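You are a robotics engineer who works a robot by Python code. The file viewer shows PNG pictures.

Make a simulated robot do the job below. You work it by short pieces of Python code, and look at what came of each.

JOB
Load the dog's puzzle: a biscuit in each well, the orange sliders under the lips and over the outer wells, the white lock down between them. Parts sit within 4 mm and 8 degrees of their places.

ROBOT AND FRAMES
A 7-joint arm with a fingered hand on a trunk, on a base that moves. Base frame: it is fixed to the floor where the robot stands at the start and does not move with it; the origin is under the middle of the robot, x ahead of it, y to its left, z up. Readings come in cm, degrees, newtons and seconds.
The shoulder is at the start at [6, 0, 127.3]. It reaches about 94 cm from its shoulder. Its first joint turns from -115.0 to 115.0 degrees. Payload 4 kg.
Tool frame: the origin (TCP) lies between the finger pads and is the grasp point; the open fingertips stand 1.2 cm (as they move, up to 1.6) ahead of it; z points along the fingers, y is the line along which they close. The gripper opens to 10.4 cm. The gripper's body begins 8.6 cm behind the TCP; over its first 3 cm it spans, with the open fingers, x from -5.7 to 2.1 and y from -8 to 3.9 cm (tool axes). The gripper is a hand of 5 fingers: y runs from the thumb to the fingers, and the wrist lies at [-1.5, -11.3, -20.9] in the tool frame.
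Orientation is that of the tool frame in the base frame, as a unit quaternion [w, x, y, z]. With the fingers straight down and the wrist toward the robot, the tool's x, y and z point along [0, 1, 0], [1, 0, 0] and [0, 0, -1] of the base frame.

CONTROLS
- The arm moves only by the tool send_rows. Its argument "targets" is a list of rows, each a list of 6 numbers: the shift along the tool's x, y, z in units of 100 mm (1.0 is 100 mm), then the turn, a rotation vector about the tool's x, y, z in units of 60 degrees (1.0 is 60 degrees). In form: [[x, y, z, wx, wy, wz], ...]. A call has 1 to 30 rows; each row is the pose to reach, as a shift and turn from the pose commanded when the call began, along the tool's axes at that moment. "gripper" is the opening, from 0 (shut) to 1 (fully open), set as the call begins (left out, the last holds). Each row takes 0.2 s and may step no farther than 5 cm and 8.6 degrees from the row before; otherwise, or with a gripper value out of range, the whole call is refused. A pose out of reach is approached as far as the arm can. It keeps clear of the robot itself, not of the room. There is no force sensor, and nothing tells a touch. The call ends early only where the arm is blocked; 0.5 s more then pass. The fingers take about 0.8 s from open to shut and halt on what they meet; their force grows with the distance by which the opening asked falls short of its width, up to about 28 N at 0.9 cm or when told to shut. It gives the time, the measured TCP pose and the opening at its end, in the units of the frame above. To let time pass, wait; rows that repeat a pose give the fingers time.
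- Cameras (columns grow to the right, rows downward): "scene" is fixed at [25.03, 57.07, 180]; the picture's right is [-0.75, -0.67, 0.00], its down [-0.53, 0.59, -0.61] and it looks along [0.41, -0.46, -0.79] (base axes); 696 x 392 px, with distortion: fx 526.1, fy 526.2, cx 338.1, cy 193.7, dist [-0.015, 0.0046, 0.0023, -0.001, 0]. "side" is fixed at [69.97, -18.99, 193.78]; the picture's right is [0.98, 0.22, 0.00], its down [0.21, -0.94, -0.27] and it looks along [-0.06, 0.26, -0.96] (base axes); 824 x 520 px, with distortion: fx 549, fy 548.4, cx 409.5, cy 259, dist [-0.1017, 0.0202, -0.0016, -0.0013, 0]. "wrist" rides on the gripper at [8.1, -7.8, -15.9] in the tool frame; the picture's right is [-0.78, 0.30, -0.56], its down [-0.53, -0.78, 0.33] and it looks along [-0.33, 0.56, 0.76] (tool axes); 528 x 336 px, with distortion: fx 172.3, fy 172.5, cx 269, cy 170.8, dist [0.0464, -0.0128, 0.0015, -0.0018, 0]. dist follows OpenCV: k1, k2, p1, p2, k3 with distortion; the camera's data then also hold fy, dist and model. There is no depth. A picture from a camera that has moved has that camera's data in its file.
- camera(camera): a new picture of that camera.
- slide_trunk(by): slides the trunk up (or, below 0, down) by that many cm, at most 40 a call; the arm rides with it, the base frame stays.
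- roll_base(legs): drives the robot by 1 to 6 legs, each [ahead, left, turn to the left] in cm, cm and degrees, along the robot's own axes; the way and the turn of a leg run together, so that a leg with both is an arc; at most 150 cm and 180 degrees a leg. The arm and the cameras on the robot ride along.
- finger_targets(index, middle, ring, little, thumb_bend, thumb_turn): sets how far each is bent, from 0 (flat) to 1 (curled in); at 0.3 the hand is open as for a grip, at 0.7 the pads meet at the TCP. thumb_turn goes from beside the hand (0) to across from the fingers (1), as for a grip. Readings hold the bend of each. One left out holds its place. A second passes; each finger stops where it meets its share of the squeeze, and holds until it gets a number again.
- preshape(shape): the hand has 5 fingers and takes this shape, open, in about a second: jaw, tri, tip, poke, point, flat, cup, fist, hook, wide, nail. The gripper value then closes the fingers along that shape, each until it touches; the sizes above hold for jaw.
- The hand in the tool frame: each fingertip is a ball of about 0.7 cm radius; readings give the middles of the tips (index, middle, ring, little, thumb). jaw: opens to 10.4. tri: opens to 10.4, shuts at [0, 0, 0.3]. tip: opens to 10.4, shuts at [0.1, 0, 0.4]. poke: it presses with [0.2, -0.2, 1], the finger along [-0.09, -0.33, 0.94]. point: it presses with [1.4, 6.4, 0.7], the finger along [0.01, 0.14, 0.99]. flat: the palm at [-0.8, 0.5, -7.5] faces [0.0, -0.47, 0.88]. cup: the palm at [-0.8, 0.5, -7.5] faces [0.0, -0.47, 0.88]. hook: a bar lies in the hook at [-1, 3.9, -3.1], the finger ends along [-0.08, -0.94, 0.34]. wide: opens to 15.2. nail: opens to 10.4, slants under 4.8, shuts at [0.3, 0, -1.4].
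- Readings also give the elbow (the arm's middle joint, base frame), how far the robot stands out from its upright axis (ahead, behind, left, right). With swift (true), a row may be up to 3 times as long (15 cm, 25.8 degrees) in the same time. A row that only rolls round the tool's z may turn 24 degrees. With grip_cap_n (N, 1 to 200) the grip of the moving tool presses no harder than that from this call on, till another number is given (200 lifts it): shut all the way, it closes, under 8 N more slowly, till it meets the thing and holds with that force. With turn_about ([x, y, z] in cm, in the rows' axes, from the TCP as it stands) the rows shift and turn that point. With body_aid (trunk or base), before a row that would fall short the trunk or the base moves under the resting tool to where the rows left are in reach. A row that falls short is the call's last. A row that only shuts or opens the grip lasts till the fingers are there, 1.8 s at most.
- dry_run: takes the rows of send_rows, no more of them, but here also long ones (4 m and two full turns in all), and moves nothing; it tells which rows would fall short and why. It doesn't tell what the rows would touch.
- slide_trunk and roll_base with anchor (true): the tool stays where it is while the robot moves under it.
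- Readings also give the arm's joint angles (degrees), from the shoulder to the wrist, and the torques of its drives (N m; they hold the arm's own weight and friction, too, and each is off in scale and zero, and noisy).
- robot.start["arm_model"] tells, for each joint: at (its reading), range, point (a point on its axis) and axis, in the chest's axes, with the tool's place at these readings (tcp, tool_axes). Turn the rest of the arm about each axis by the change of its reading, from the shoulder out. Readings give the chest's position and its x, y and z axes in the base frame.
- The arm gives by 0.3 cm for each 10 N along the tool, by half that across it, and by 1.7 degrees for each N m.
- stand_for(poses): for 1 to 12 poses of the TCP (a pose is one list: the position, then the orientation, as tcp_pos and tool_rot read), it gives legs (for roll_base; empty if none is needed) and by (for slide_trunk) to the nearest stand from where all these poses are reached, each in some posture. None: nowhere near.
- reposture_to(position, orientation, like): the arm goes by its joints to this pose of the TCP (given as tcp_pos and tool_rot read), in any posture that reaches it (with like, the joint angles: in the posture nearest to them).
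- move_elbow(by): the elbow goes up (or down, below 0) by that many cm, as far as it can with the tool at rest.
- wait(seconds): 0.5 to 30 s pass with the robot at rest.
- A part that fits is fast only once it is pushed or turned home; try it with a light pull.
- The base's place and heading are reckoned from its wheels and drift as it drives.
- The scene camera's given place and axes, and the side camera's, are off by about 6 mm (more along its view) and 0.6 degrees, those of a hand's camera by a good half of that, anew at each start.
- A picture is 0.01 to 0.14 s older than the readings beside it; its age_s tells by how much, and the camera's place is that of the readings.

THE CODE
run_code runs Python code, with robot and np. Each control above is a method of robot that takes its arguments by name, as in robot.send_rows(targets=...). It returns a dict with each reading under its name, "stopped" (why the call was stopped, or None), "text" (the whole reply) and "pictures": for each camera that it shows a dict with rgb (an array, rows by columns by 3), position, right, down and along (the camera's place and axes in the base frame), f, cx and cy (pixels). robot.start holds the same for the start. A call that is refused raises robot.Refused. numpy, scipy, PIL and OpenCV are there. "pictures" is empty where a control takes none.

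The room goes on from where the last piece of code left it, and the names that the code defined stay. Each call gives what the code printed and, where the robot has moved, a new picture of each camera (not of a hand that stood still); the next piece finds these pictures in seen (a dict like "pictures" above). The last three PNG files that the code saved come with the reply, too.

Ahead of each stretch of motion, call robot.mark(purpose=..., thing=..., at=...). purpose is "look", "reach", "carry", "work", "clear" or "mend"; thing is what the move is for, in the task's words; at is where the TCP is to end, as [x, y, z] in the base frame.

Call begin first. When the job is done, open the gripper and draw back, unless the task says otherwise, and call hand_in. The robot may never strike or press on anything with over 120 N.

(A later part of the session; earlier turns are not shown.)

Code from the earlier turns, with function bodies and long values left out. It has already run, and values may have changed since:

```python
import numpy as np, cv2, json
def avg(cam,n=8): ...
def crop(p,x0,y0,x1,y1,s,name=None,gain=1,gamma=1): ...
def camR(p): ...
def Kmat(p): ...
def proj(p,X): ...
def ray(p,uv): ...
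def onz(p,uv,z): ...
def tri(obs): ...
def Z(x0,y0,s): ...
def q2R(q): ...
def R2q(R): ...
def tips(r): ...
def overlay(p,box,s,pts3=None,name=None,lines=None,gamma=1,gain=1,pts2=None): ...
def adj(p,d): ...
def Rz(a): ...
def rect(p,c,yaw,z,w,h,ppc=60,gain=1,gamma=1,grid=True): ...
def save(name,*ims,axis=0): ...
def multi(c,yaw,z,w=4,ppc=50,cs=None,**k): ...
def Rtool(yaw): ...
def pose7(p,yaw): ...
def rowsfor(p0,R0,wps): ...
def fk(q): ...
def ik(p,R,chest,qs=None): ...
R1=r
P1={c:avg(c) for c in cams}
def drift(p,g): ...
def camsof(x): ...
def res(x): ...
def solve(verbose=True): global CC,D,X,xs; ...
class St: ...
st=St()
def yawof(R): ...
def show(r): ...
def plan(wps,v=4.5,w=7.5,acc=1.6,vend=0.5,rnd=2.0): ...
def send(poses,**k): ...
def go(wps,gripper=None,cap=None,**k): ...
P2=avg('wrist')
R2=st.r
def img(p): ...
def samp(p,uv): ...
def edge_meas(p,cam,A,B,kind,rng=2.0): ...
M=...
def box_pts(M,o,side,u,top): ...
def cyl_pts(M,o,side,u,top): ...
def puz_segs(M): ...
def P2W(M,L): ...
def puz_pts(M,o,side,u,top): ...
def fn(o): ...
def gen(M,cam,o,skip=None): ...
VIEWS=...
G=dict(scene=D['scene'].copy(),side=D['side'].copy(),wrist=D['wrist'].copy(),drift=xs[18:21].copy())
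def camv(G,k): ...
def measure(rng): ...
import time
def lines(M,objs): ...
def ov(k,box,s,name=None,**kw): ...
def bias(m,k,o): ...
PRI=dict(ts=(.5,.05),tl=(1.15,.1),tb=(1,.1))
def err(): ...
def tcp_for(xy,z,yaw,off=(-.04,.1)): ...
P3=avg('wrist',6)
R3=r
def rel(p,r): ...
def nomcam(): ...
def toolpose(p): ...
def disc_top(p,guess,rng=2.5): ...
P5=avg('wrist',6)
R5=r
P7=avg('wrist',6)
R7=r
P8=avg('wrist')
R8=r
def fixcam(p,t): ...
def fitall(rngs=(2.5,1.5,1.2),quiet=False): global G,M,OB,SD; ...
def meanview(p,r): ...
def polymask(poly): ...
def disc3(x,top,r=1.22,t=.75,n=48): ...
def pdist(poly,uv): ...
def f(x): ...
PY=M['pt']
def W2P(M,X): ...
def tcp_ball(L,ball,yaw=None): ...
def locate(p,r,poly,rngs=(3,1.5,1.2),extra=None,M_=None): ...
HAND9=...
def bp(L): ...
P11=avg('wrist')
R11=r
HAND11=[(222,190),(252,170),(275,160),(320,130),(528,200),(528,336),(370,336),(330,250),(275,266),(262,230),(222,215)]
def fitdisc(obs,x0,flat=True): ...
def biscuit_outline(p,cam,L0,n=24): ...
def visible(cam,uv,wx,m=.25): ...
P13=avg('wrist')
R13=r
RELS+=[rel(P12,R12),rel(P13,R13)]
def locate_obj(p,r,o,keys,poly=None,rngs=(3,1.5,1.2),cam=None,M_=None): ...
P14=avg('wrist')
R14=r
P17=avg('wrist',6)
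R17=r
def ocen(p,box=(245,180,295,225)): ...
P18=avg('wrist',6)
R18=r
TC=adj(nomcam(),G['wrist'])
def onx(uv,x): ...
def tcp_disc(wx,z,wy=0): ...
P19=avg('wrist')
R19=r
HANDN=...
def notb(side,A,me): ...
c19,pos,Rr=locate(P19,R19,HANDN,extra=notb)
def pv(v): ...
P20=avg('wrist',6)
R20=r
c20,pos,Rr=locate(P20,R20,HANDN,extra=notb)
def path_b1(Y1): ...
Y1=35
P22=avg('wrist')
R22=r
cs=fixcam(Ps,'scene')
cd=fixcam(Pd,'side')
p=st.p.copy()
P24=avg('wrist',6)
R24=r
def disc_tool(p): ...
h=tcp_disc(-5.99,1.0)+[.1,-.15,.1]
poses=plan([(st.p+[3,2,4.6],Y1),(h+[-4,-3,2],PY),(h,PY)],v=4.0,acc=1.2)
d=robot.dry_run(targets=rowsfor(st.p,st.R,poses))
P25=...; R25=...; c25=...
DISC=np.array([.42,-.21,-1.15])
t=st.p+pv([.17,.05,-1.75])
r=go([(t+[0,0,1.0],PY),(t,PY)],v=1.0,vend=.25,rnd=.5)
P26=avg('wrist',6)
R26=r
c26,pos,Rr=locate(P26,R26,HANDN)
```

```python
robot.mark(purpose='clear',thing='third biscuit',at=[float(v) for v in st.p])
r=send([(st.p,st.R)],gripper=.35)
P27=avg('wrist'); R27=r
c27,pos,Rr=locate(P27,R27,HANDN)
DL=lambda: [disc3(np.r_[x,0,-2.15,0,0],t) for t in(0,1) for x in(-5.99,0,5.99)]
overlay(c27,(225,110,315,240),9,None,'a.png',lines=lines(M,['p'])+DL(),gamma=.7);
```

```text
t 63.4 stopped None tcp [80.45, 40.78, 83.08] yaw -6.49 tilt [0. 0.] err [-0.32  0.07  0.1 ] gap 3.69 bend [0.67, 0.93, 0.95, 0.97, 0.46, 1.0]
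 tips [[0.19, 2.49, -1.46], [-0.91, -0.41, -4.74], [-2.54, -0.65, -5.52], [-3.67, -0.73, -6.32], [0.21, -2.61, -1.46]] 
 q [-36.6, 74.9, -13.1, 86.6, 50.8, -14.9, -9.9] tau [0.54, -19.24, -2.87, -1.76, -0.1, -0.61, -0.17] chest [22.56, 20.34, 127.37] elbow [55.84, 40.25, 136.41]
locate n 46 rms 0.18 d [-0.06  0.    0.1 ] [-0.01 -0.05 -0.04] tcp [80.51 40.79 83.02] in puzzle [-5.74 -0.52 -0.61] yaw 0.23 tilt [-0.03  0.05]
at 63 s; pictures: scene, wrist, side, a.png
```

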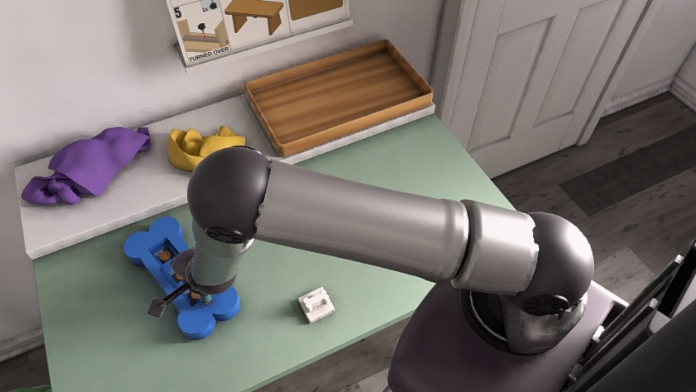

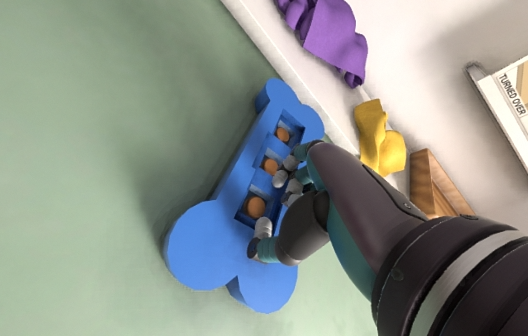

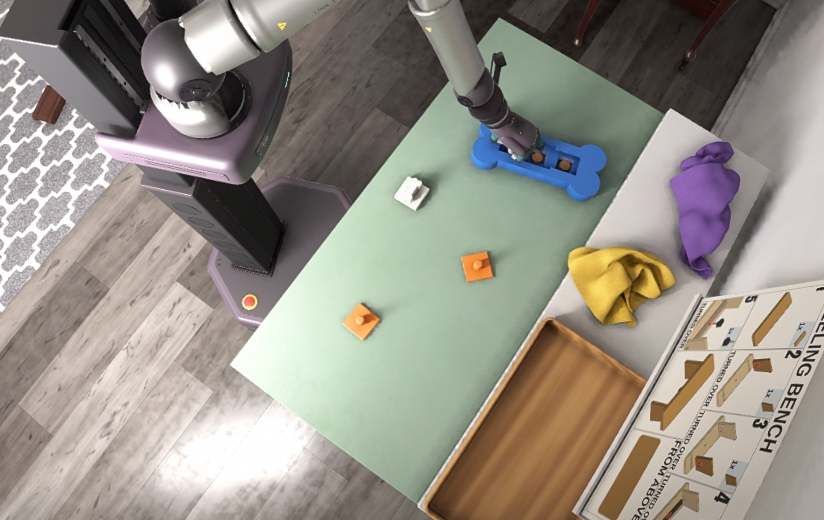

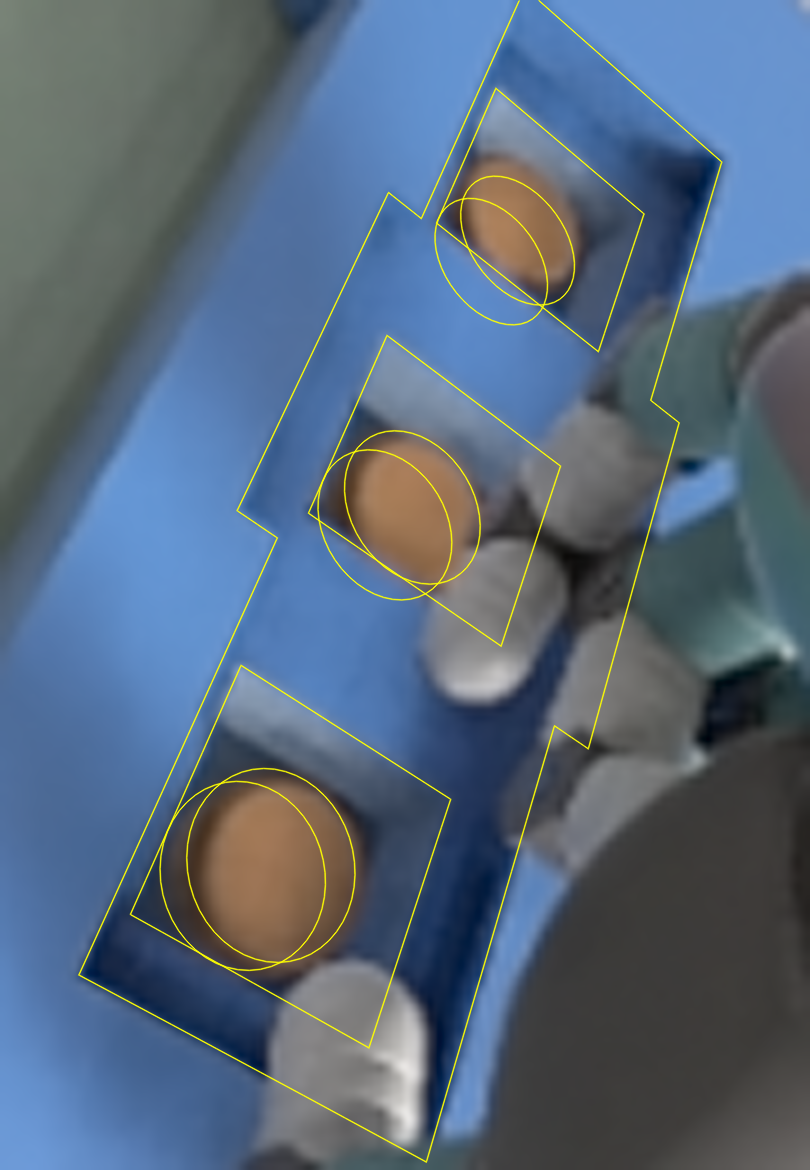

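```python
zt=M['zt']+M['hp']
def cell(c,wx,z):
    im=rect(c,P2W(M,[wx,0,0]),PY,zt+z,2.2,2.2,55,gamma=.7,grid=False)
    cv2.circle(im,(121,121),int(1.22*55),(255,255,0),1,cv2.LINE_AA); cv2.drawMarker(im,(121,121),(255,0,0),cv2.MARKER_CROSS,9,1); return im
save('a.png',*[np.concatenate([cell(c,wx,-1.75) for c in(c19,c20,c25,cs,cd)],1) for wx in(5.99,0)])
def topcen(c,wx,z=-1.75):
    im=rect(c,P2W(M,[wx,0,0]),PY,zt+z,2.2,2.2,50,grid=False).astype(float)
    f=im[...,0]-im[...,2]; w=(f>(np.percentile(f,92)+0)/2*1.0).astype(np.uint8)
    cn=max(cv2.findContours(w,cv2.RETR_EXTERNAL,cv2.CHAIN_APPROX_NONE)[0],key=len); (a,b),(d1,d2),_=cv2.fitEllipse(cn)
    return np.array([(a+.5)/50-2.2,2.2-(b+.5)/50,d1/50,d2/50])
for wx in(5.99,0,-5.99):
    for n,c in[('19',c19),('20',c20),('25',c25),('27',c27),('scene',cs),('side',cd)]:
        try: print(wx,n,topcen(c,wx))
        except Exception as e: print(wx,n,'-')
```

```text
5.99 19 [0.23 0.16 2.18 2.36]
5.99 20 [0.23 0.24 1.99 2.46]
5.99 25 [0.36 0.13 2.18 2.31]
5.99 27 [0.35 0.12 2.19 2.32]
5.99 scene [0.3  0.13 2.14 2.28]
5.99 side [0.29 0.21 2.14 2.27]
0 19 [ 1.26 -1.16  2.12  2.37]
0 20 [ 0.95 -1.    2.54  2.83]
0 25 [-0.03 -0.08  2.15  2.31]
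0 27 [-0.04 -0.    2.14  2.2 ]
0 scene [-0.03 -0.06  2.04  2.3 ]
0 side [-0.12 -0.02  2.19  2.29]
-5.99 19 [ 1.92 -1.83  0.63  0.9 ]
-5.99 20 [ 1.77 -1.36  0.64  0.84]
-5.99 25 [ 1.33 -1.4   1.82  2.06]
-5.99 27 [-0.06 -0.08  2.1   2.35]
-5.99 scene -
-5.99 side -
at 63 s; pictures: a.png
```

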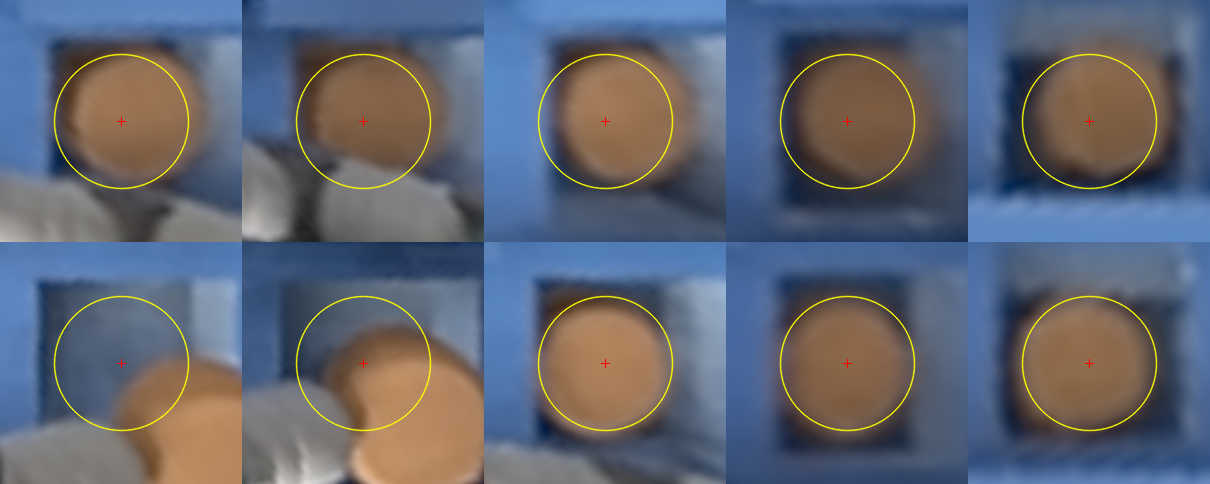

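```python
robot.mark(purpose='mend',thing='biscuit to the middle of the far well',at=[float(v) for v in bp((6.0,0,-1.3))])
h=bp((6.28,.17,2.2))
r=go([(st.p+[.5,0,2.8],PY),(h,PY)],v=3.5,rnd=2)
r=robot.preshape(shape='poke'); st.r=r; show(r)
P28=avg('wrist',6); R28=r
c28,pos,Rr=locate(P28,R28,HAND11)
print('ball',W2P(M,pos+Rr@[.22,0,.35]), topcen(c28,5.99))
overlay(c28,(210,165,300,245),10,[pos+Rr@[.22,0,.35]],'a.png',lines=lines(M,['p'])+DL(),gamma=.7);
```

```text
t 65.4 stopped None tcp [92.55, 39.89, 86.13] yaw -6.32 tilt [-0.16  0.01] err [-0.19  0.12 -0.04] gap 3.69 bend [0.67, 0.93, 0.95, 0.96, 0.46, 1.0]
 tips [[0.19, 2.49, -1.46], [-0.91, -0.41, -4.74], [-2.54, -0.68, -5.51], [-3.57, -0.75, -6.23], [0.21, -2.61, -1.46]] 
 q [-40.6, 85.2, -38.9, 63.5, 59.7, 11.9, -4.4] tau [0.96, -21.85, -5.3, -2.01, -0.18, -0.68, -0.1] chest [22.59, 20.35, 127.37] elbow [54.83, 43.16, 129.78]
t 67.0 stopped None tcp [92.53, 39.88, 86.15] yaw -6.32 tilt [0.09 0.08] err [-0.21  0.11 -0.02] gap 0.01 bend [0.7, 0.89, 0.93, 0.92, 1.0, 0.9]
 tips [[0.24, 0.18, 0.43], [-1.01, -0.37, -4.08], [-2.47, -0.72, -5.13], [-3.9, -0.91, -5.62], [1.28, -0.02, -3.68]] 
 q [-40.6, 85.1, -38.8, 63.7, 59.7, 11.8, -4.5] tau [0.67, -20.98, -5.48, -2.8, -0.08, -0.54, -0.12] chest [22.59, 20.35, 127.37] elbow [54.83, 43.16, 129.78]
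locate n 43 rms 0.14 d [-0.01  0.    0.03] [-0.01  0.01 -0.03] tcp [92.53 39.83 86.15] in puzzle [ 6.31 -0.09  2.51] yaw 0.29 tilt [0.03 0.  ]
ball [6.31 0.13 2.16] [0.22 0.16 2.22 2.37]
at 67 s; pictures: scene, wrist, side, a.png
```

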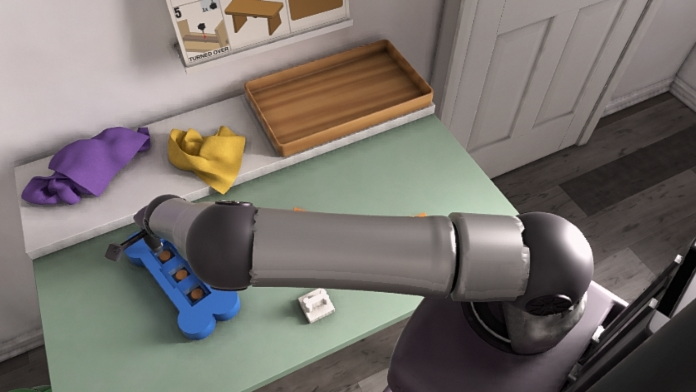

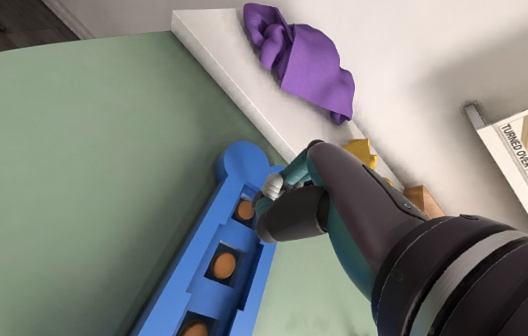

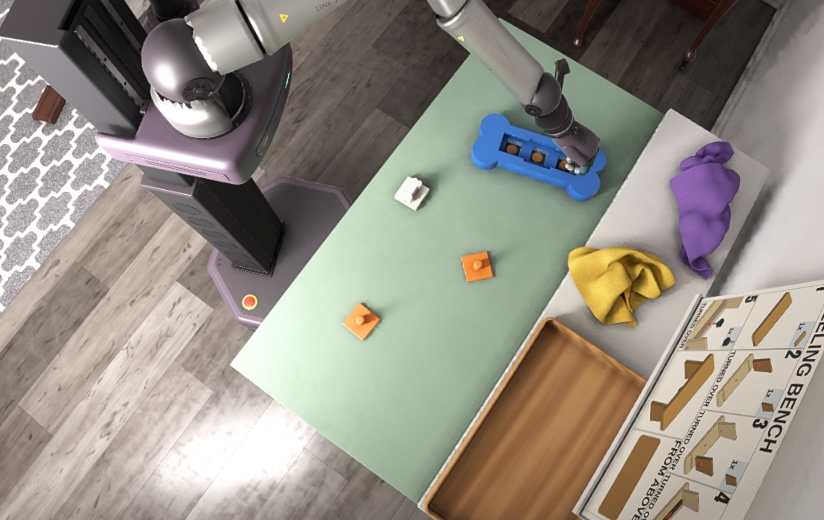

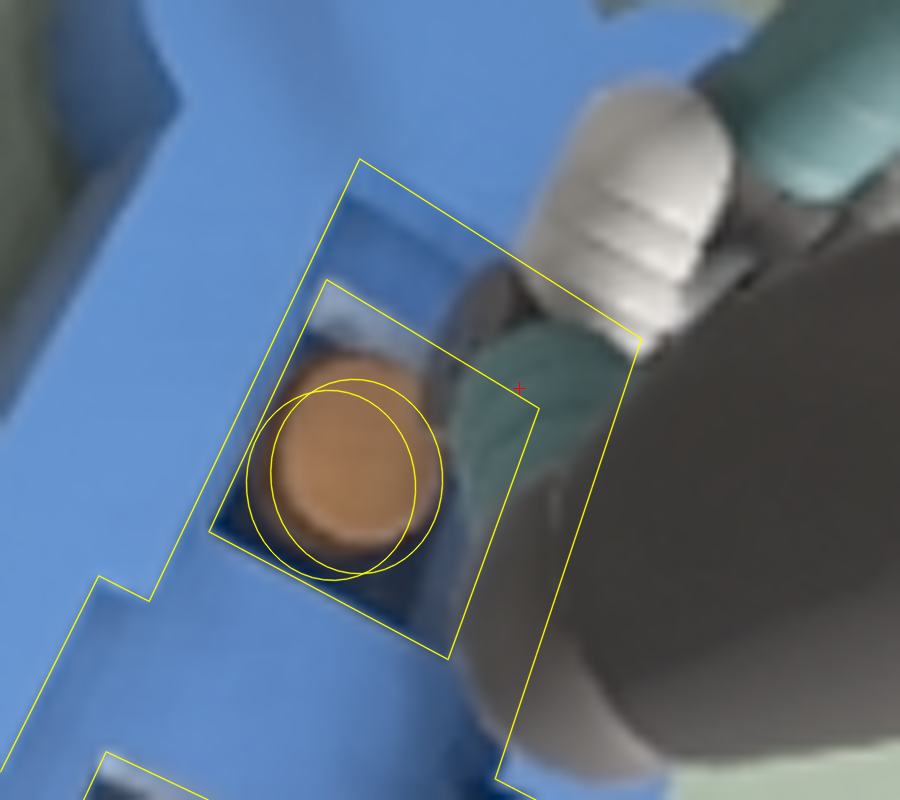

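```python
poses=plan([(bp((6.24,.18,-1.28)),Rtool(PY))],v=1.6,vend=.25)
poses+=[(bp(L),Rtool(PY)) for L in[(6.18,.14,-1.3),(6.05,.06,-1.3),(5.95,0.0,-1.3)]]
r=send(poses)
P29=avg('wrist'); R29=r
c29,pos,Rr=locate(P29,R29,HAND9); print('ball',W2P(M,pos+Rr@[.22,0,.35]))
overlay(c29,(220,165,300,245),12,[pos+Rr@[.22,0,.35]],'a.png',lines=lines(M,['p'])+DL(),gamma=.7);
```

```text
t 69.1 stopped None tcp [92.39, 39.98, 83.12] yaw -6.49 tilt [0.33 0.14] err [0.   0.34 0.45] gap 0.01 bend [0.71, 0.93, 0.95, 0.96, 1.0, 1.0]
 tips [[0.17, -0.02, 0.34], [-0.9, -0.26, -4.69], [-2.44, -0.68, -5.48], [-3.73, -0.83, -6.05], [0.62, -0.34, -4.15]] 
 q [-40.4, 89.2, -39.2, 60.9, 63.8, 10.5, -6.1] tau [0.98, -17.07, -3.89, -0.38, -0.24, 0.12, -0.33] chest [22.53, 20.35, 127.11] elbow [55.19, 43.11, 127.8]
locate n 42 rms 0.15 d [-0.01  0.09  0.1 ] [-0.02 -0.04 -0.04] tcp [92.37 39.86 82.96] in puzzle [ 6.15 -0.08 -0.67] yaw 0.23 tilt [0.25 0.14]
ball [ 6.15  0.14 -1.02]
at 69 s; pictures: scene, wrist, side, a.png
```

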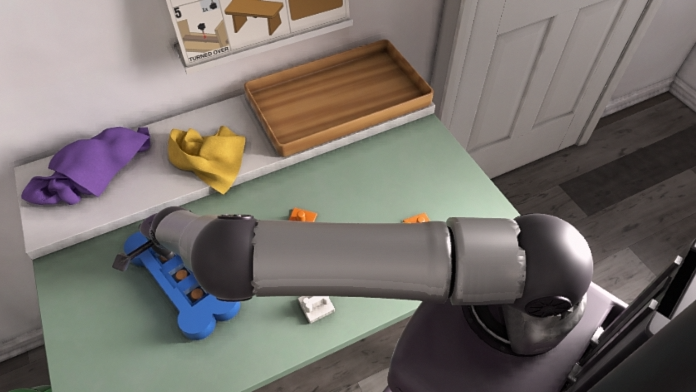

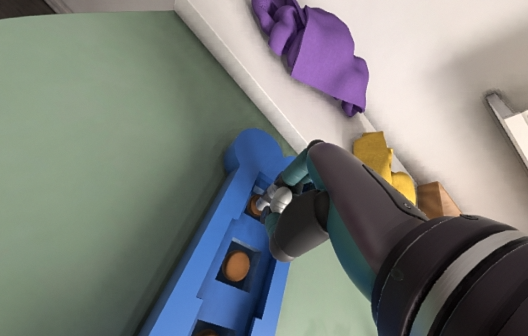

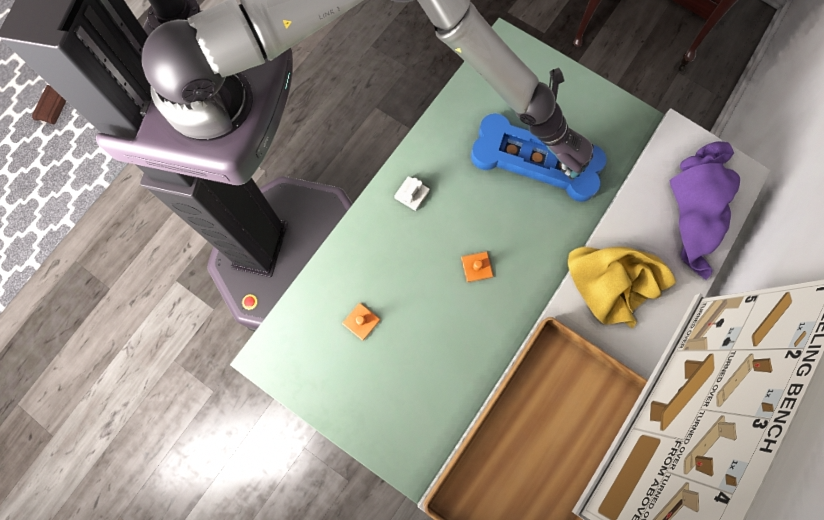

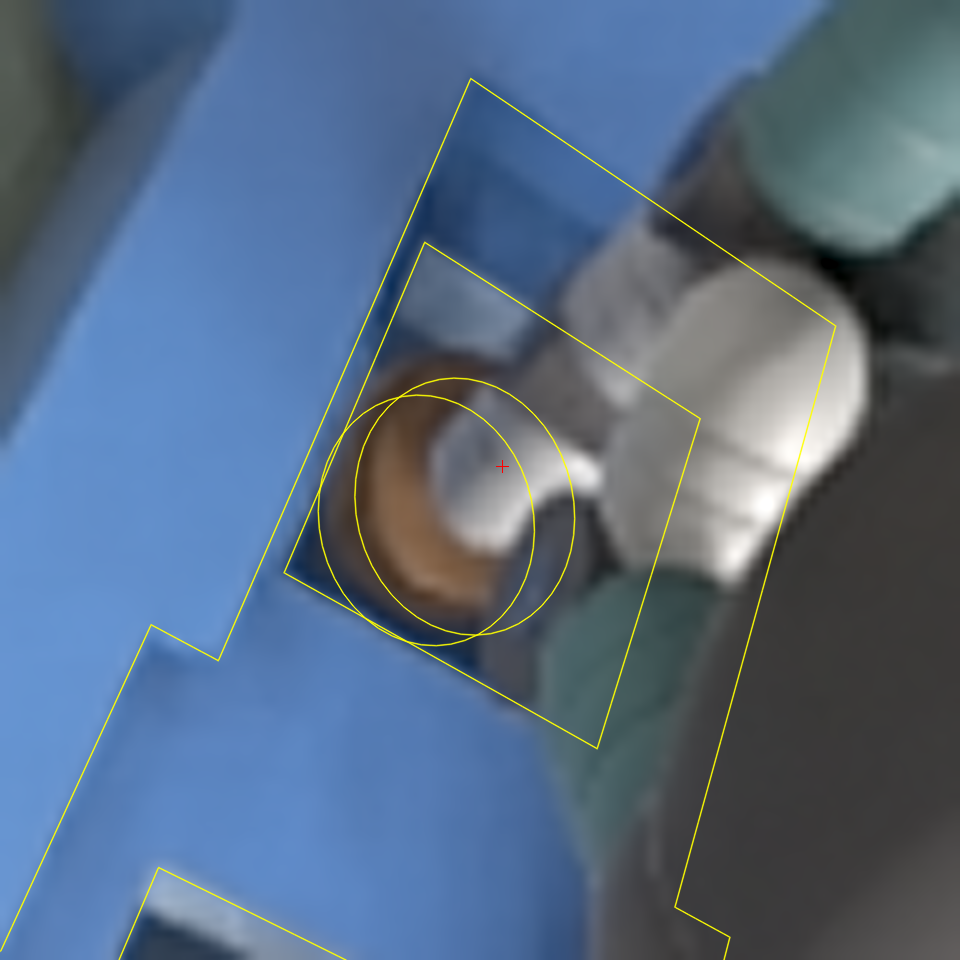

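```python
r=send([(bp(L),Rtool(PY)) for L in[(5.8,-.09,-1.25),(5.67,-.17,-1.23)]])
P30=avg('wrist'); R30=r
c30,pos,Rr=locate(P30,R30,HAND9); print('ball',W2P(M,pos+Rr@[.22,0,.35]))
overlay(c30,(220,165,300,245),12,[pos+Rr@[.22,0,.35]],'a.png',lines=lines(M,['p'])+DL(),gamma=.7);
```

```text
t 69.9 stopped None tcp [92.06, 39.71, 83.06] yaw -6.49 tilt [0.25 0.07] err [-0.03  0.2   0.32] gap 0.01 bend [0.71, 0.93, 0.95, 0.96, 1.0, 1.0]
 tips [[0.17, -0.02, 0.34], [-0.9, -0.26, -4.69], [-2.44, -0.68, -5.48], [-3.73, -0.83, -6.05], [0.62, -0.34, -4.15]] 
 q [-40.2, 88.6, -38.1, 61.8, 63.8, 9.7, -7.1] tau [1.1, -17.92, -3.41, -0.24, -0.23, 0.18, -0.3] chest [22.55, 20.35, 127.11] elbow [55.36, 42.99, 127.78]
locate n 42 rms 0.15 d [-0.09  0.01  0.08] [-0.01 -0.06 -0.  ] tcp [92.09 39.75 82.93] in puzzle [ 5.89 -0.22 -0.7 ] yaw 0.22 tilt [0.23 0.17]
ball [ 5.89  0.   -1.05]
at 70 s; pictures: scene, wrist, side, a.png
```

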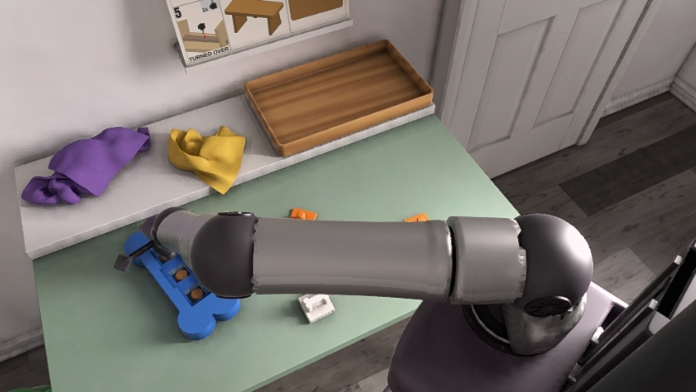

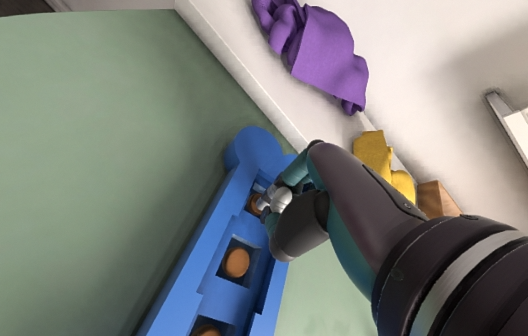

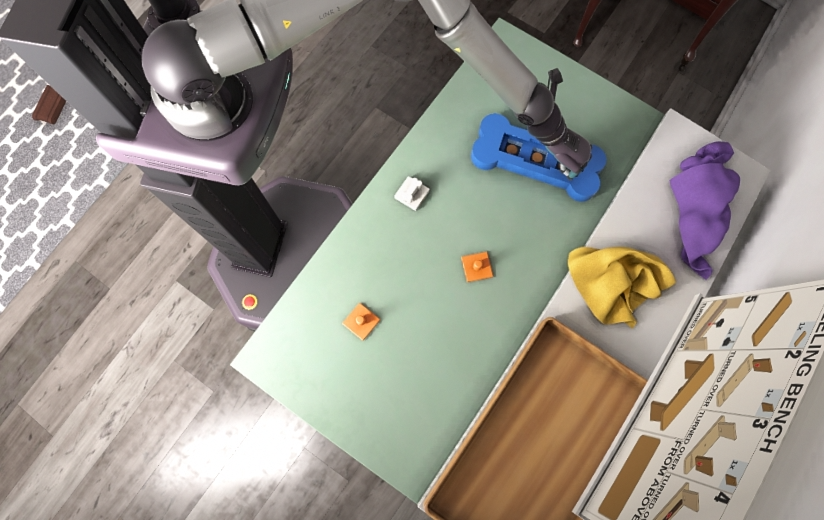

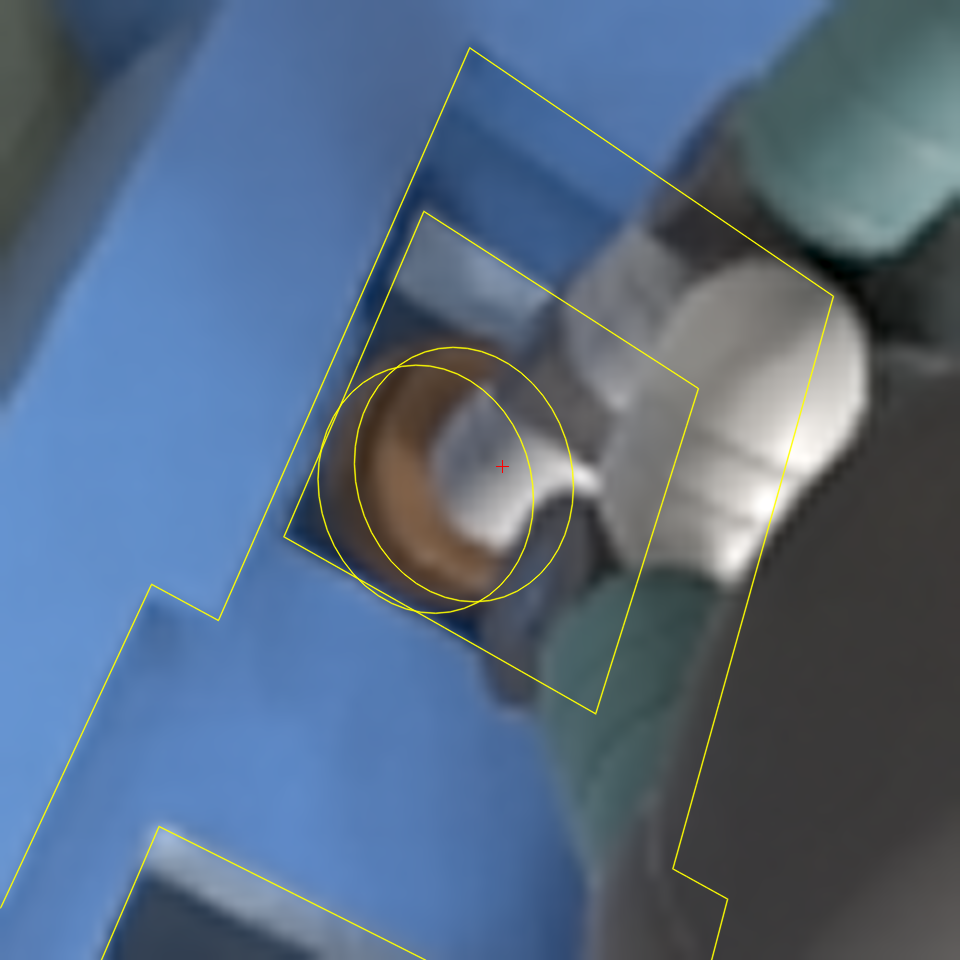

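```python
S1=np.array([M['s1x'],M['s1y']]); YS=M['s1t']
robot.mark(purpose='reach',thing='first orange slider',at=[float(S1[0]),float(S1[1]),82.25])
poses=plan([(st.p+[0.1,0.05,4.3],PY),(st.p+[-2,-4,6.5],PY),([S1[0]+1.5,S1[1]+2.5,88.3],YS),([S1[0]+.1,S1[1]-.1,85.8],YS)],v=4.6)
d=robot.dry_run(targets=rowsfor(st.p,st.R,poses)); print(len(poses),d['text'])
if d['text'].startswith('every row'):
    r=send(poses)
    r=robot.preshape(shape='tri'); st.r=r; show(r)
    P31=avg('wrist',12); R31=r; Ps=avg('scene'); Pd=avg('side')
    crop(P31,200,160,300,260,10,'a.png')
    cs=fixcam(Ps,'scene'); cd=fixcam(Pd,'side')
    save('b.png',*[rect(c,P2W(M,[0,0,0]),PY,M['zt']+M['hp']-1.75,10,3.5,60,gamma=.7) for c in(cs,cd)])
    for wx in(5.99,0,-5.99): print(wx,topcen(cs,wx),topcen(cd,wx))
```

```text
11 every row is in reach
fingertips at the last pose, as now bent (base frame): [[77.6, 13.3, 85.6], [77.8, 12.2, 90.6], [78.1, 10.6, 91.4], [78.4, 9.4, 92.0], [77.2, 13.6, 90.0]]
t 73.3 stopped None tcp [77.74, 13.06, 85.93] yaw 24.40 tilt [-0.1   0.06] err [-0.12  0.05  0.13] gap 0.01 bend [0.71, 0.93, 0.95, 0.96, 1.0, 1.0]
 tips [[0.22, 0.1, 0.34], [-0.9, -0.26, -4.69], [-2.44, -0.68, -5.48], [-3.73, -0.83, -6.05], [0.62, -0.34, -4.15]] 
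 q [44.3, 74.7, 31.6, 97.1, -19.3, -7.5, -44.8] tau [0.03, -17.43, 3.38, -0.91, -0.12, -0.56, -0.14] chest [22.54, 20.08, 127.35] elbow [52.59, -3.48, 136.33]
t 74.2 stopped None tcp [77.75, 13.07, 85.91] yaw 24.40 tilt [-0.1   0.06] err [-0.11  0.06  0.11] gap 9.57 bend [0.33, 0.33, 0.95, 0.96, 0.34, 0.98]
 tips [[0.73, 5.37, 0.35], [-0.95, 5.54, 0.44], [-2.44, -0.68, -5.48], [-3.63, -0.89, -6.09], [0.07, -5.75, 0.19]] 
 q [44.2, 74.7, 31.6, 97.0, -19.2, -7.5, -44.8] tau [1.11, -17.82, 4.28, -0.2, -0.13, -0.49, -0.18] chest [22.54, 20.08, 127.35] elbow [52.59, -3.48, 136.33]
5.99 [ 0.13 -0.11  2.09  2.27] [0.08 0.03 2.05 2.27]
0 [-0.04 -0.08  2.08  2.31] [-0.12 -0.03  2.2   2.28]
-5.99 [-0.06 -0.11  2.18  2.28] [-0.09 -0.05  2.02  2.36]
at 74 s; pictures: scene, wrist, side, a.png, b.png
```

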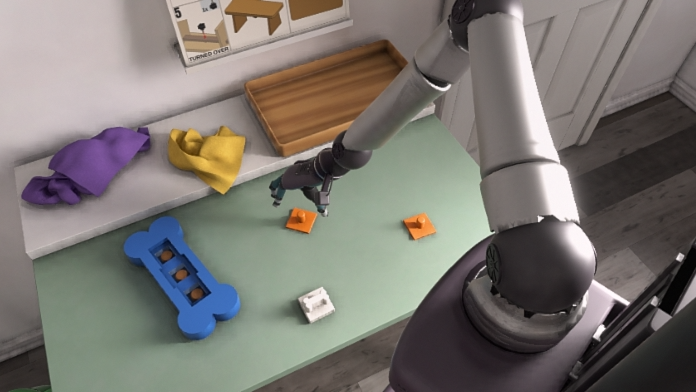

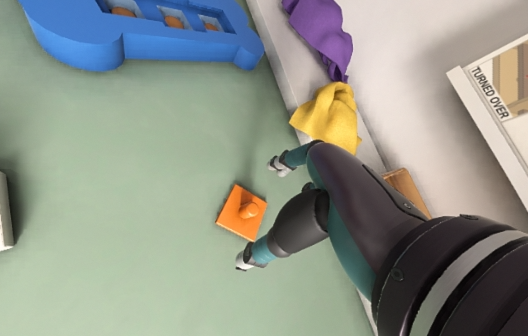

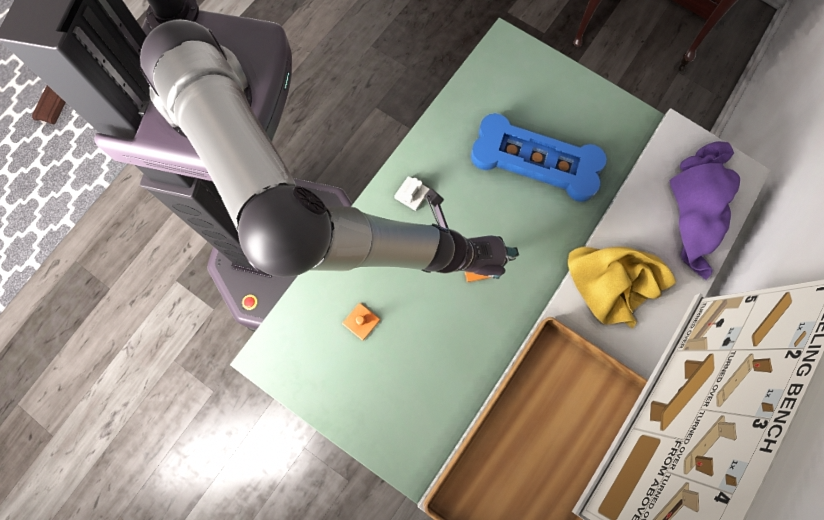

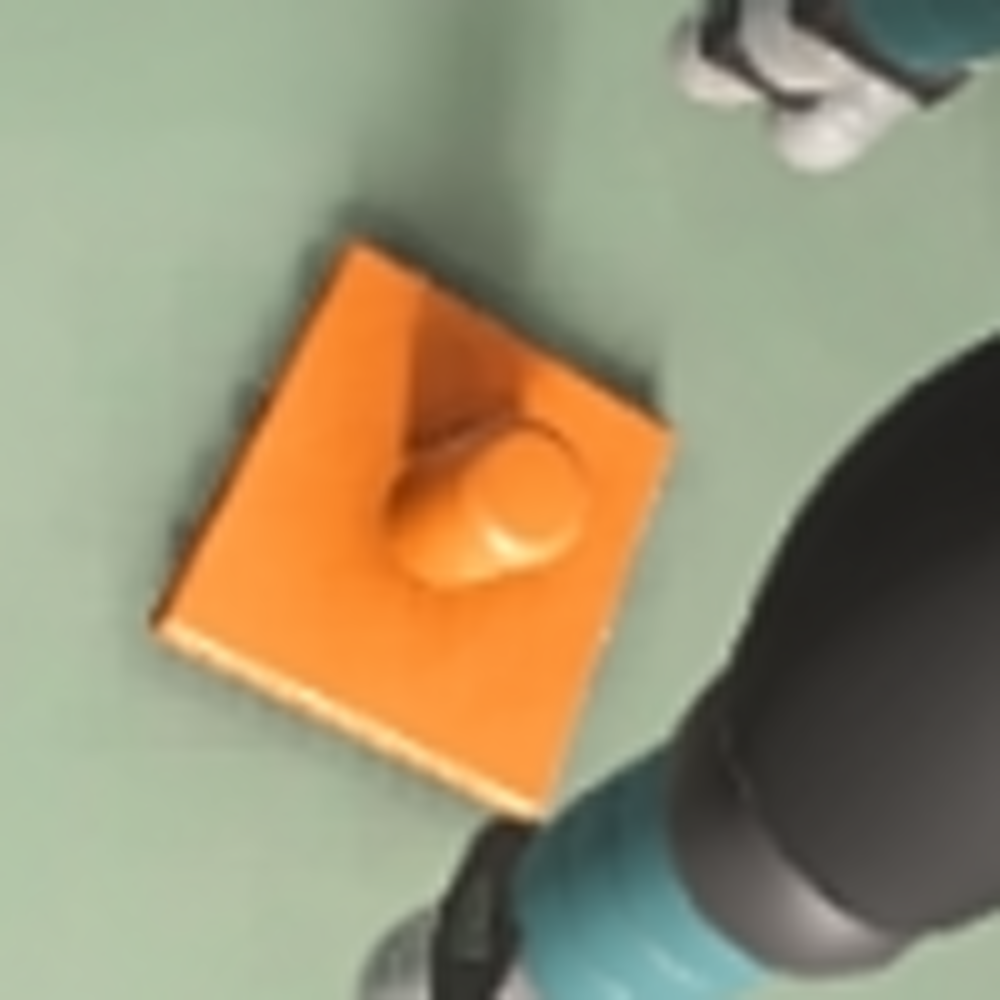

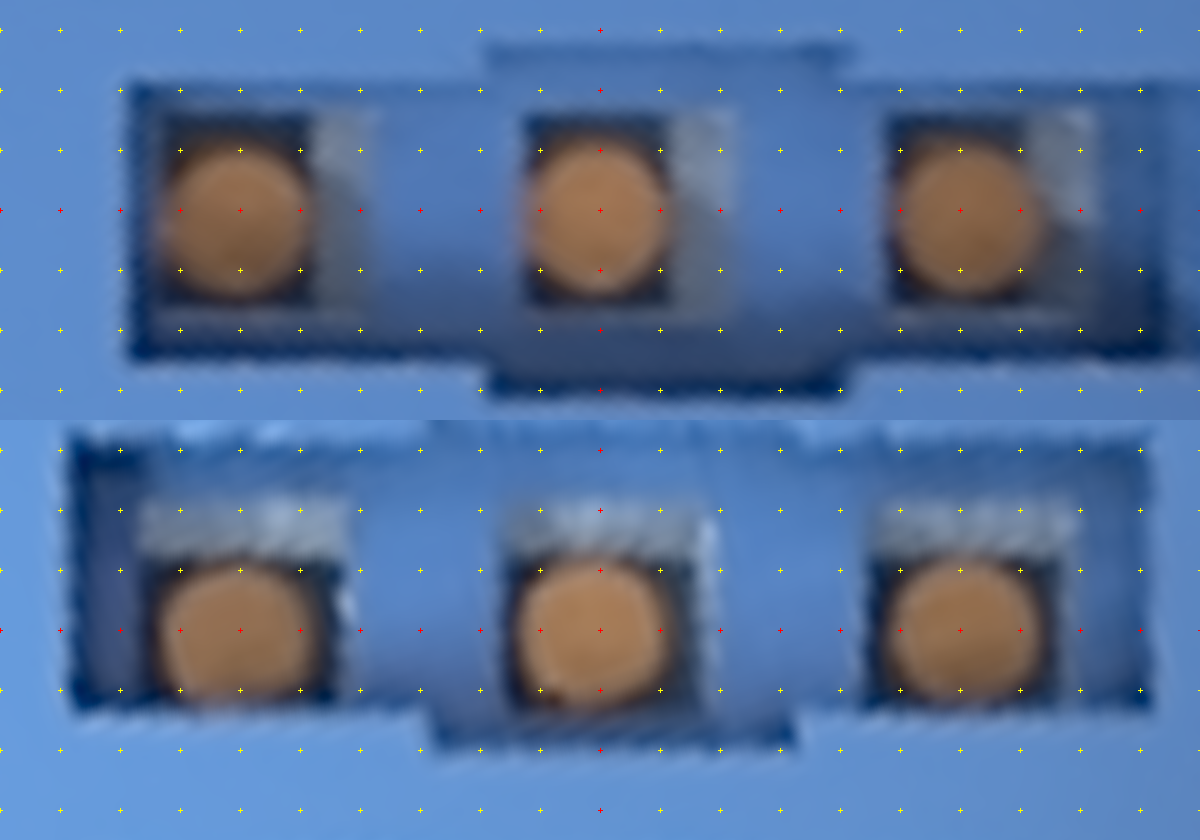

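```python
RELS+=[rel(p,r) for p,r in[(P14,R14),(P17,R17),(P19,R19),(P20,R20),(P22,R22),(P24,R24),(P25,R25),(P26,R26),(P28,R28),(P29,R29),(P31,R31)]]
print(np.mean([x[0] for x in RELS],0),np.std([x[0] for x in RELS],0))
m,cam,pos,Rr=locate_obj(P31,R31,'s1',['s1x','s1y','s1t','s1a','s1b'])
import matplotlib; matplotlib.use('Agg'); import matplotlib.pyplot as plt
def profiles(cam,c,yaw,z,axs,along=np.linspace(-2.2,2.2,45),lab=''):
    s=np.arange(2.0,3.8,.02)
    for k,ax_ in enumerate(axs):
        L=np.array([[[a,b,0] for b in along] for a in s])@Rz(yaw+90*k).T+[c[0],c[1],z]
        v=samp(cam,proj(cam,L.reshape(-1,3)).reshape(len(s),-1,2)).mean(1)
        for j,col in enumerate('rgb'): ax_.plot(s,v[:,j],col,lw=.8)
        ax_.plot(s,v@[.299,.587,.114],'k'); ax_.grid(); ax_.set_title(lab+['+a','+b','-a','-b'][k],fontsize=8); ax_.set_xticks(np.arange(2,3.9,.2)); ax_.tick_params(labelsize=6)
fig,axs=plt.subplots(2,4,figsize=(15,7))
profiles(cam,[m['s1x'],m['s1y']],m['s1t'],M['zt']+M['ts'],axs[0],np.linspace(-2.2,1.8,40),'w31 ')
profiles(camv(G,'w3'),[M['s1x'],M['s1y']],M['s1t'],M['zt']+M['ts'],axs[1],np.r_[np.linspace(-2.3,-1.7,10),np.linspace(1.5,2.3,10)],'w3 ')
plt.tight_layout(); plt.savefig('a.png',dpi=90); plt.close()
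save('b.png',rect(cam,[m['s1x'],m['s1y']],m['s1t'],M['zt']+M['ts'],4,4,110))
```

```text
[  8.24  -7.86 -15.85] [0.06 0.1  0.07]
s1 {'s1x': np.float64(77.83), 's1y': np.float64(13.08), 's1t': np.float64(24.44), 's1a': np.float64(2.94), 's1b': np.float64(2.85)} n 28 rms 0.10 tcp [77.79 13.13 85.88] cmd [77.86 13.01 85.8 ]
Traceback (most recent call last):
  File "code60", line 5, in <module>
    import matplotlib; matplotlib.use('Agg'); import matplotlib.pyplot as plt
    ^^^^^^^^^^^^^^^^^
ModuleNotFoundError: No module named 'matplotlib'
at 74 s; pictures: none, as the robot has not moved
```

```python
def profiles(cam,c,yaw,z,along=np.linspace(-2.2,2.2,45),lab='',s=np.arange(2.0,3.8,.02)):
    out=[]
    for k in range(4):
        L=np.array([[[a,b,0] for b in along] for a in s])@Rz(yaw+90*k).T+[c[0],c[1],z]
        v=samp(cam,proj(cam,L.reshape(-1,3)).reshape(len(s),-1,2)).mean(1)
        im=np.full((300,360,3),255,np.uint8); X_=(s-s[0])/(s[-1]-s[0]+.02)*360
        for g in np.arange(s[0],s[-1],.2):
            x=int(round((g-s[0])/(s[-1]-s[0]+.02)*360)); cv2.line(im,(x,0),(x,300),(210,210,210)); cv2.putText(im,'%.1f'%g,(x,295),0,.33,(0,0,0))
        for y,col in zip(list(v.T)+[v@[.299,.587,.114]],[(255,0,0),(0,170,0),(0,0,255),(0,0,0)]):
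            cv2.polylines(im,[np.round(np.c_[X_,280-y]*16).astype(np.int32)],False,col,1,cv2.LINE_AA,4)
        cv2.putText(im,lab+['+a','+b','-a','-b'][k],(5,14),0,.5,(0,0,0)); im[:,0]=0; out.append(im)
    return np.concatenate(out,1)
save('a.png',profiles(cam,[m['s1x'],m['s1y']],m['s1t'],M['zt']+M['ts'],np.linspace(-2.2,1.8,40),'w31 '),
 profiles(camv(G,'w3'),[M['s1x'],M['s1y']],M['s1t'],M['zt']+M['ts'],np.r_[np.linspace(-2.3,-1.7,10),np.linspace(1.5,2.3,10)],'w3 '))
save('b.png',rect(cam,[m['s1x'],m['s1y']],m['s1t'],M['zt']+M['ts'],4,4,110))
```

```text
at 74 s; pictures: a.png, b.png
```

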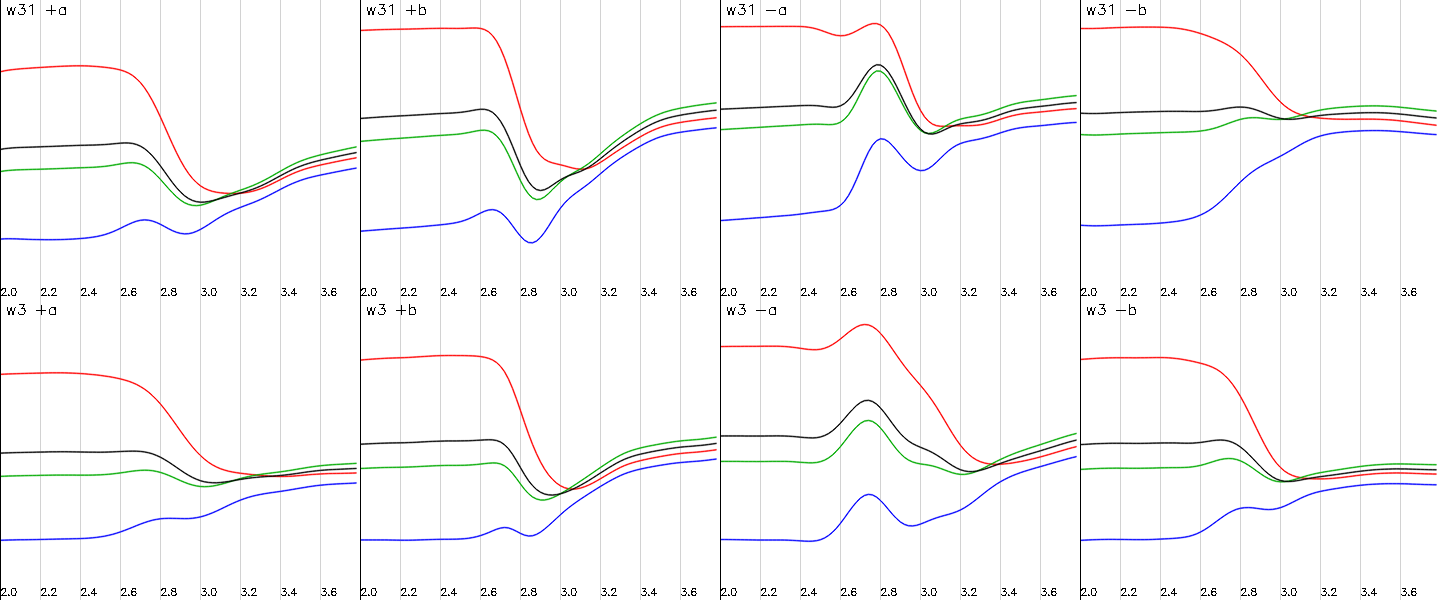

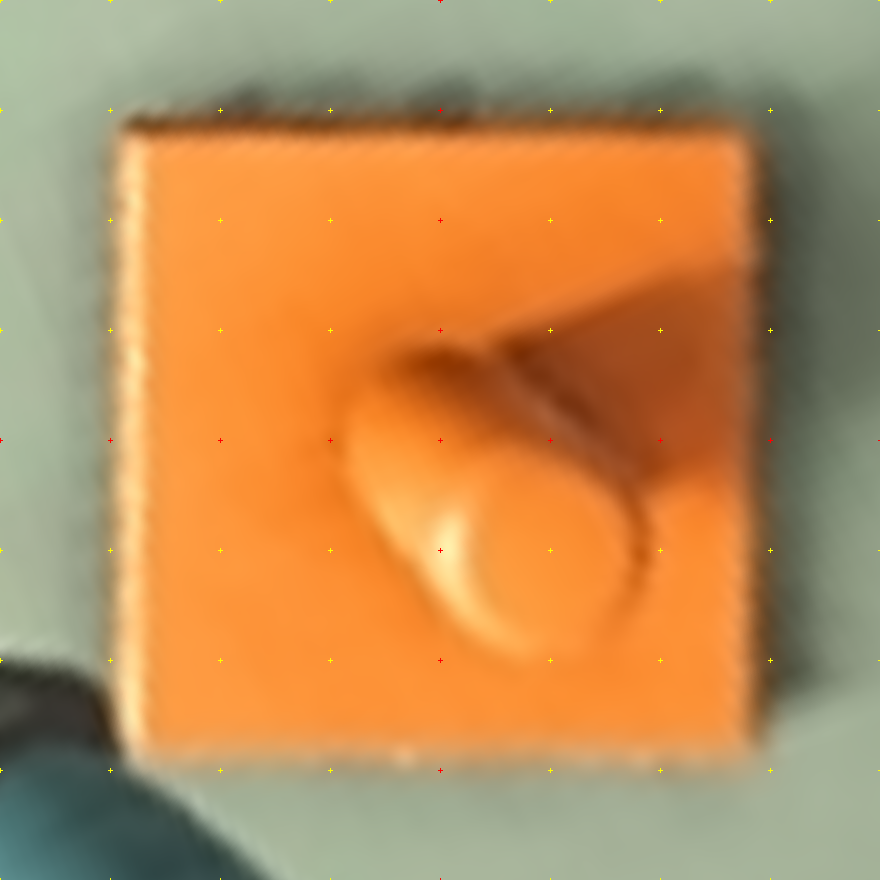

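```python
VIEWS['tool']['p']=nomcam()
for k,p,r in[('w1',P1['wrist'],R1),('w2',P2,R2),('w3',P3,R3),('w5',P5,R5),('w7',P7,R7),('w8',P8,R8)]: VIEWS[k]['p']=meanview(p,r)
def maskp(poly,wells=()):
    f=polymask(poly)
    def g(o,A,me):
        ok=f(o,A,me)
        if o=='p':
            L=W2P(M,A)
            for wx in wells: ok&=~((abs(L[:,0]-wx)<2)&(L[:,2]<-.5)&((L[:,0]-wx<1.5)))
        return ok
    return g
HANDO=[(232,262),(250,238),(275,205),(262,165),(300,135),(528,200),(528,336),(370,336),(330,245),(245,278)]
VIEWS['w11']=dict(p=meanview(P11,R11),typ='w',objs=['p'],mask=maskp(HAND11,[5.99]))
VIEWS['w13']=dict(p=meanview(P13,R13),typ='w',objs=['b3'])
VIEWS['w19']=dict(p=meanview(P19,R19),typ='w',objs=['p'],mask=maskp(HANDN,[5.99]))
VIEWS['w22']=dict(p=meanview(P22,R22),typ='w',objs=['b1','lk'])
VIEWS['w25']=dict(p=meanview(P25,R25),typ='w',objs=['p'],mask=maskp(HANDN,[5.99,0]))
VIEWS['w31']=dict(p=meanview(P31,R31),typ='w',objs=['s1','p'],mask=maskp(HANDO,[5.99,0,-5.99]))
PRI['zt']=(80.15,.1)
t0=time.time(); fitall((2,1.3)); print(time.time()-t0)
TC=adj(nomcam(),G['wrist']); PY=M['pt']
```

```text
zt=80.29(0.12) ts=0.26(0.04) tb=0.67(0.05) rb=1.22(0.02) tl=1.14(0.07) hp=3.37(0.06) s1x=77.83(0.07) s1y=13.08(0.07) s1t=24.38(0.23) s1a=2.95(0.02) s1b=2.87(0.02) s2x=56.60(0.07) s2y=-3.71(0.07) s2t=-26.17(0.26) s2a=2.89(0.02) s2b=2.85(0.02) lkx=60.63(0.08) lky=26.19(0.09) lkt=-20.29(0.55) lka=2.86(0.02) lkb=2.84(0.06) b1x=50.16(0.08) b1y=11.69(0.07) b2x=67.38(0.07) b2y=2.52(0.07) b3x=65.84(0.08) b3y=-25.25(0.09) px=86.37(0.08) py=40.63(0.08) pt=-6.67(0.10) cl=8.91(0.02) cw=2.33(0.01) gl=3.04(0.02) gw=2.94(0.01) cd=1.04(0.03) ww=1.73(0.01) wp=5.99(0.02) bw=0.31(0.10) bf=0.19(0.08)
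scene [-0.47  0.3  -0.61] [-0.49 -0.32  0.19]; side [-0.35  0.09  0.2 ] [-0.36  0.25  0.12]; wrist [ 0.46 -0.05  0.04] [ 0.15 -0.21 -0.05]; drift [0.13 0.22 0.1 ] []; w0 [ 0.02  0.03 -0.03] [-0.02  0.02 -0.04]; w1 [ 0.05  0.05 -0.08] [-0.02 -0.06 -0.04]; w2 [ 0.03 -0.07  0.04] [0.08 0.06 0.03]; tool [-0.  0.  0.] [-0.  0. -0.]; w3 [-0.03 -0.01 -0.02] [ 0.01 -0.05 -0.03]; w5 [ 0.03 -0.01 -0.01] [0.   0.03 0.  ]; w7 [-0.05 -0.02  0.09] [0.   0.01 0.09]; w8 [ 0.07 -0.03 -0.02] [ 0.03  0.02 -0.03]; w11 [-0.04  0.03  0.01] [-0.01 -0.03  0.02]; w13 [-0.02 -0.01 -0.01] [ 0.01 -0.01  0.  ]; w19 [-0.08 -0.    0.02] [ 0.01 -0.02  0.05]; w22 [-0.05 -0.01  0.01] [-0.01 -0.02  0.02]; w25 [0.02 0.09 0.06] [-0.07 -0.   -0.03]; w31 [-0.01  0.01 -0.03] [-0.02 -0.01 -0.02]; 
scene [('p', 118, 0.32), ('s1', 23, 0.11), ('s2', 26, 0.1), ('lk', 9, 0.05), ('b1', 16, 0.23), ('b2', 16, 0.21), ('b3', 16, 0.14)]
side [('p', 86, 0.31), ('s1', 28, 0.3), ('s2', 28, 0.24), ('lk', 9, 0.05), ('b1', 16, 0.23), ('b2', 16, 0.21), ('b3', 16, 0.15)]
w0 [('s1', 24, 0.15), ('s2', 26, 0.23), ('b1', 16, 0.24), ('b2', 16, 0.21), ('b3', 16, 0.21), ('lk', 7, 0.06)]
w1 [('p', 75, 0.17), ('s1', 26, 0.16), ('s2', 28, 0.19), ('lk', 9, 0.09), ('b1', 16, 0.32), ('b2', 16, 0.2)]
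w2 [('s1', 24, 0.09), ('s2', 15, 0.1), ('b2', 16, 0.24)]
tool []
w3 [('s1', 24, 0.14), ('s2', 13, 0.12), ('b2', 16, 0.23)]
w5 [('s1', 24, 0.15), ('s2', 13, 0.1)]
w7 [('s1', 24, 0.09), ('s2', 15, 0.13)]
w8 [('p', 56, 0.16)]
w11 [('p', 47, 0.34)]
w13 [('b3', 16, 0.19)]
w19 [('p', 52, 0.19)]
w22 [('b1', 16, 0.27), ('lk', 4, 0.15)]
w25 [('p', 39, 0.18)]
w31 [('s1', 24, 0.1), ('p', 38, 0.14)]
tip tool [-0.47 -0.42]; tip tool [ 0.54 -0.05]; tip tool [0.56 0.61]; 17.51700210571289
at 74 s; pictures: none, as the robot has not moved
```

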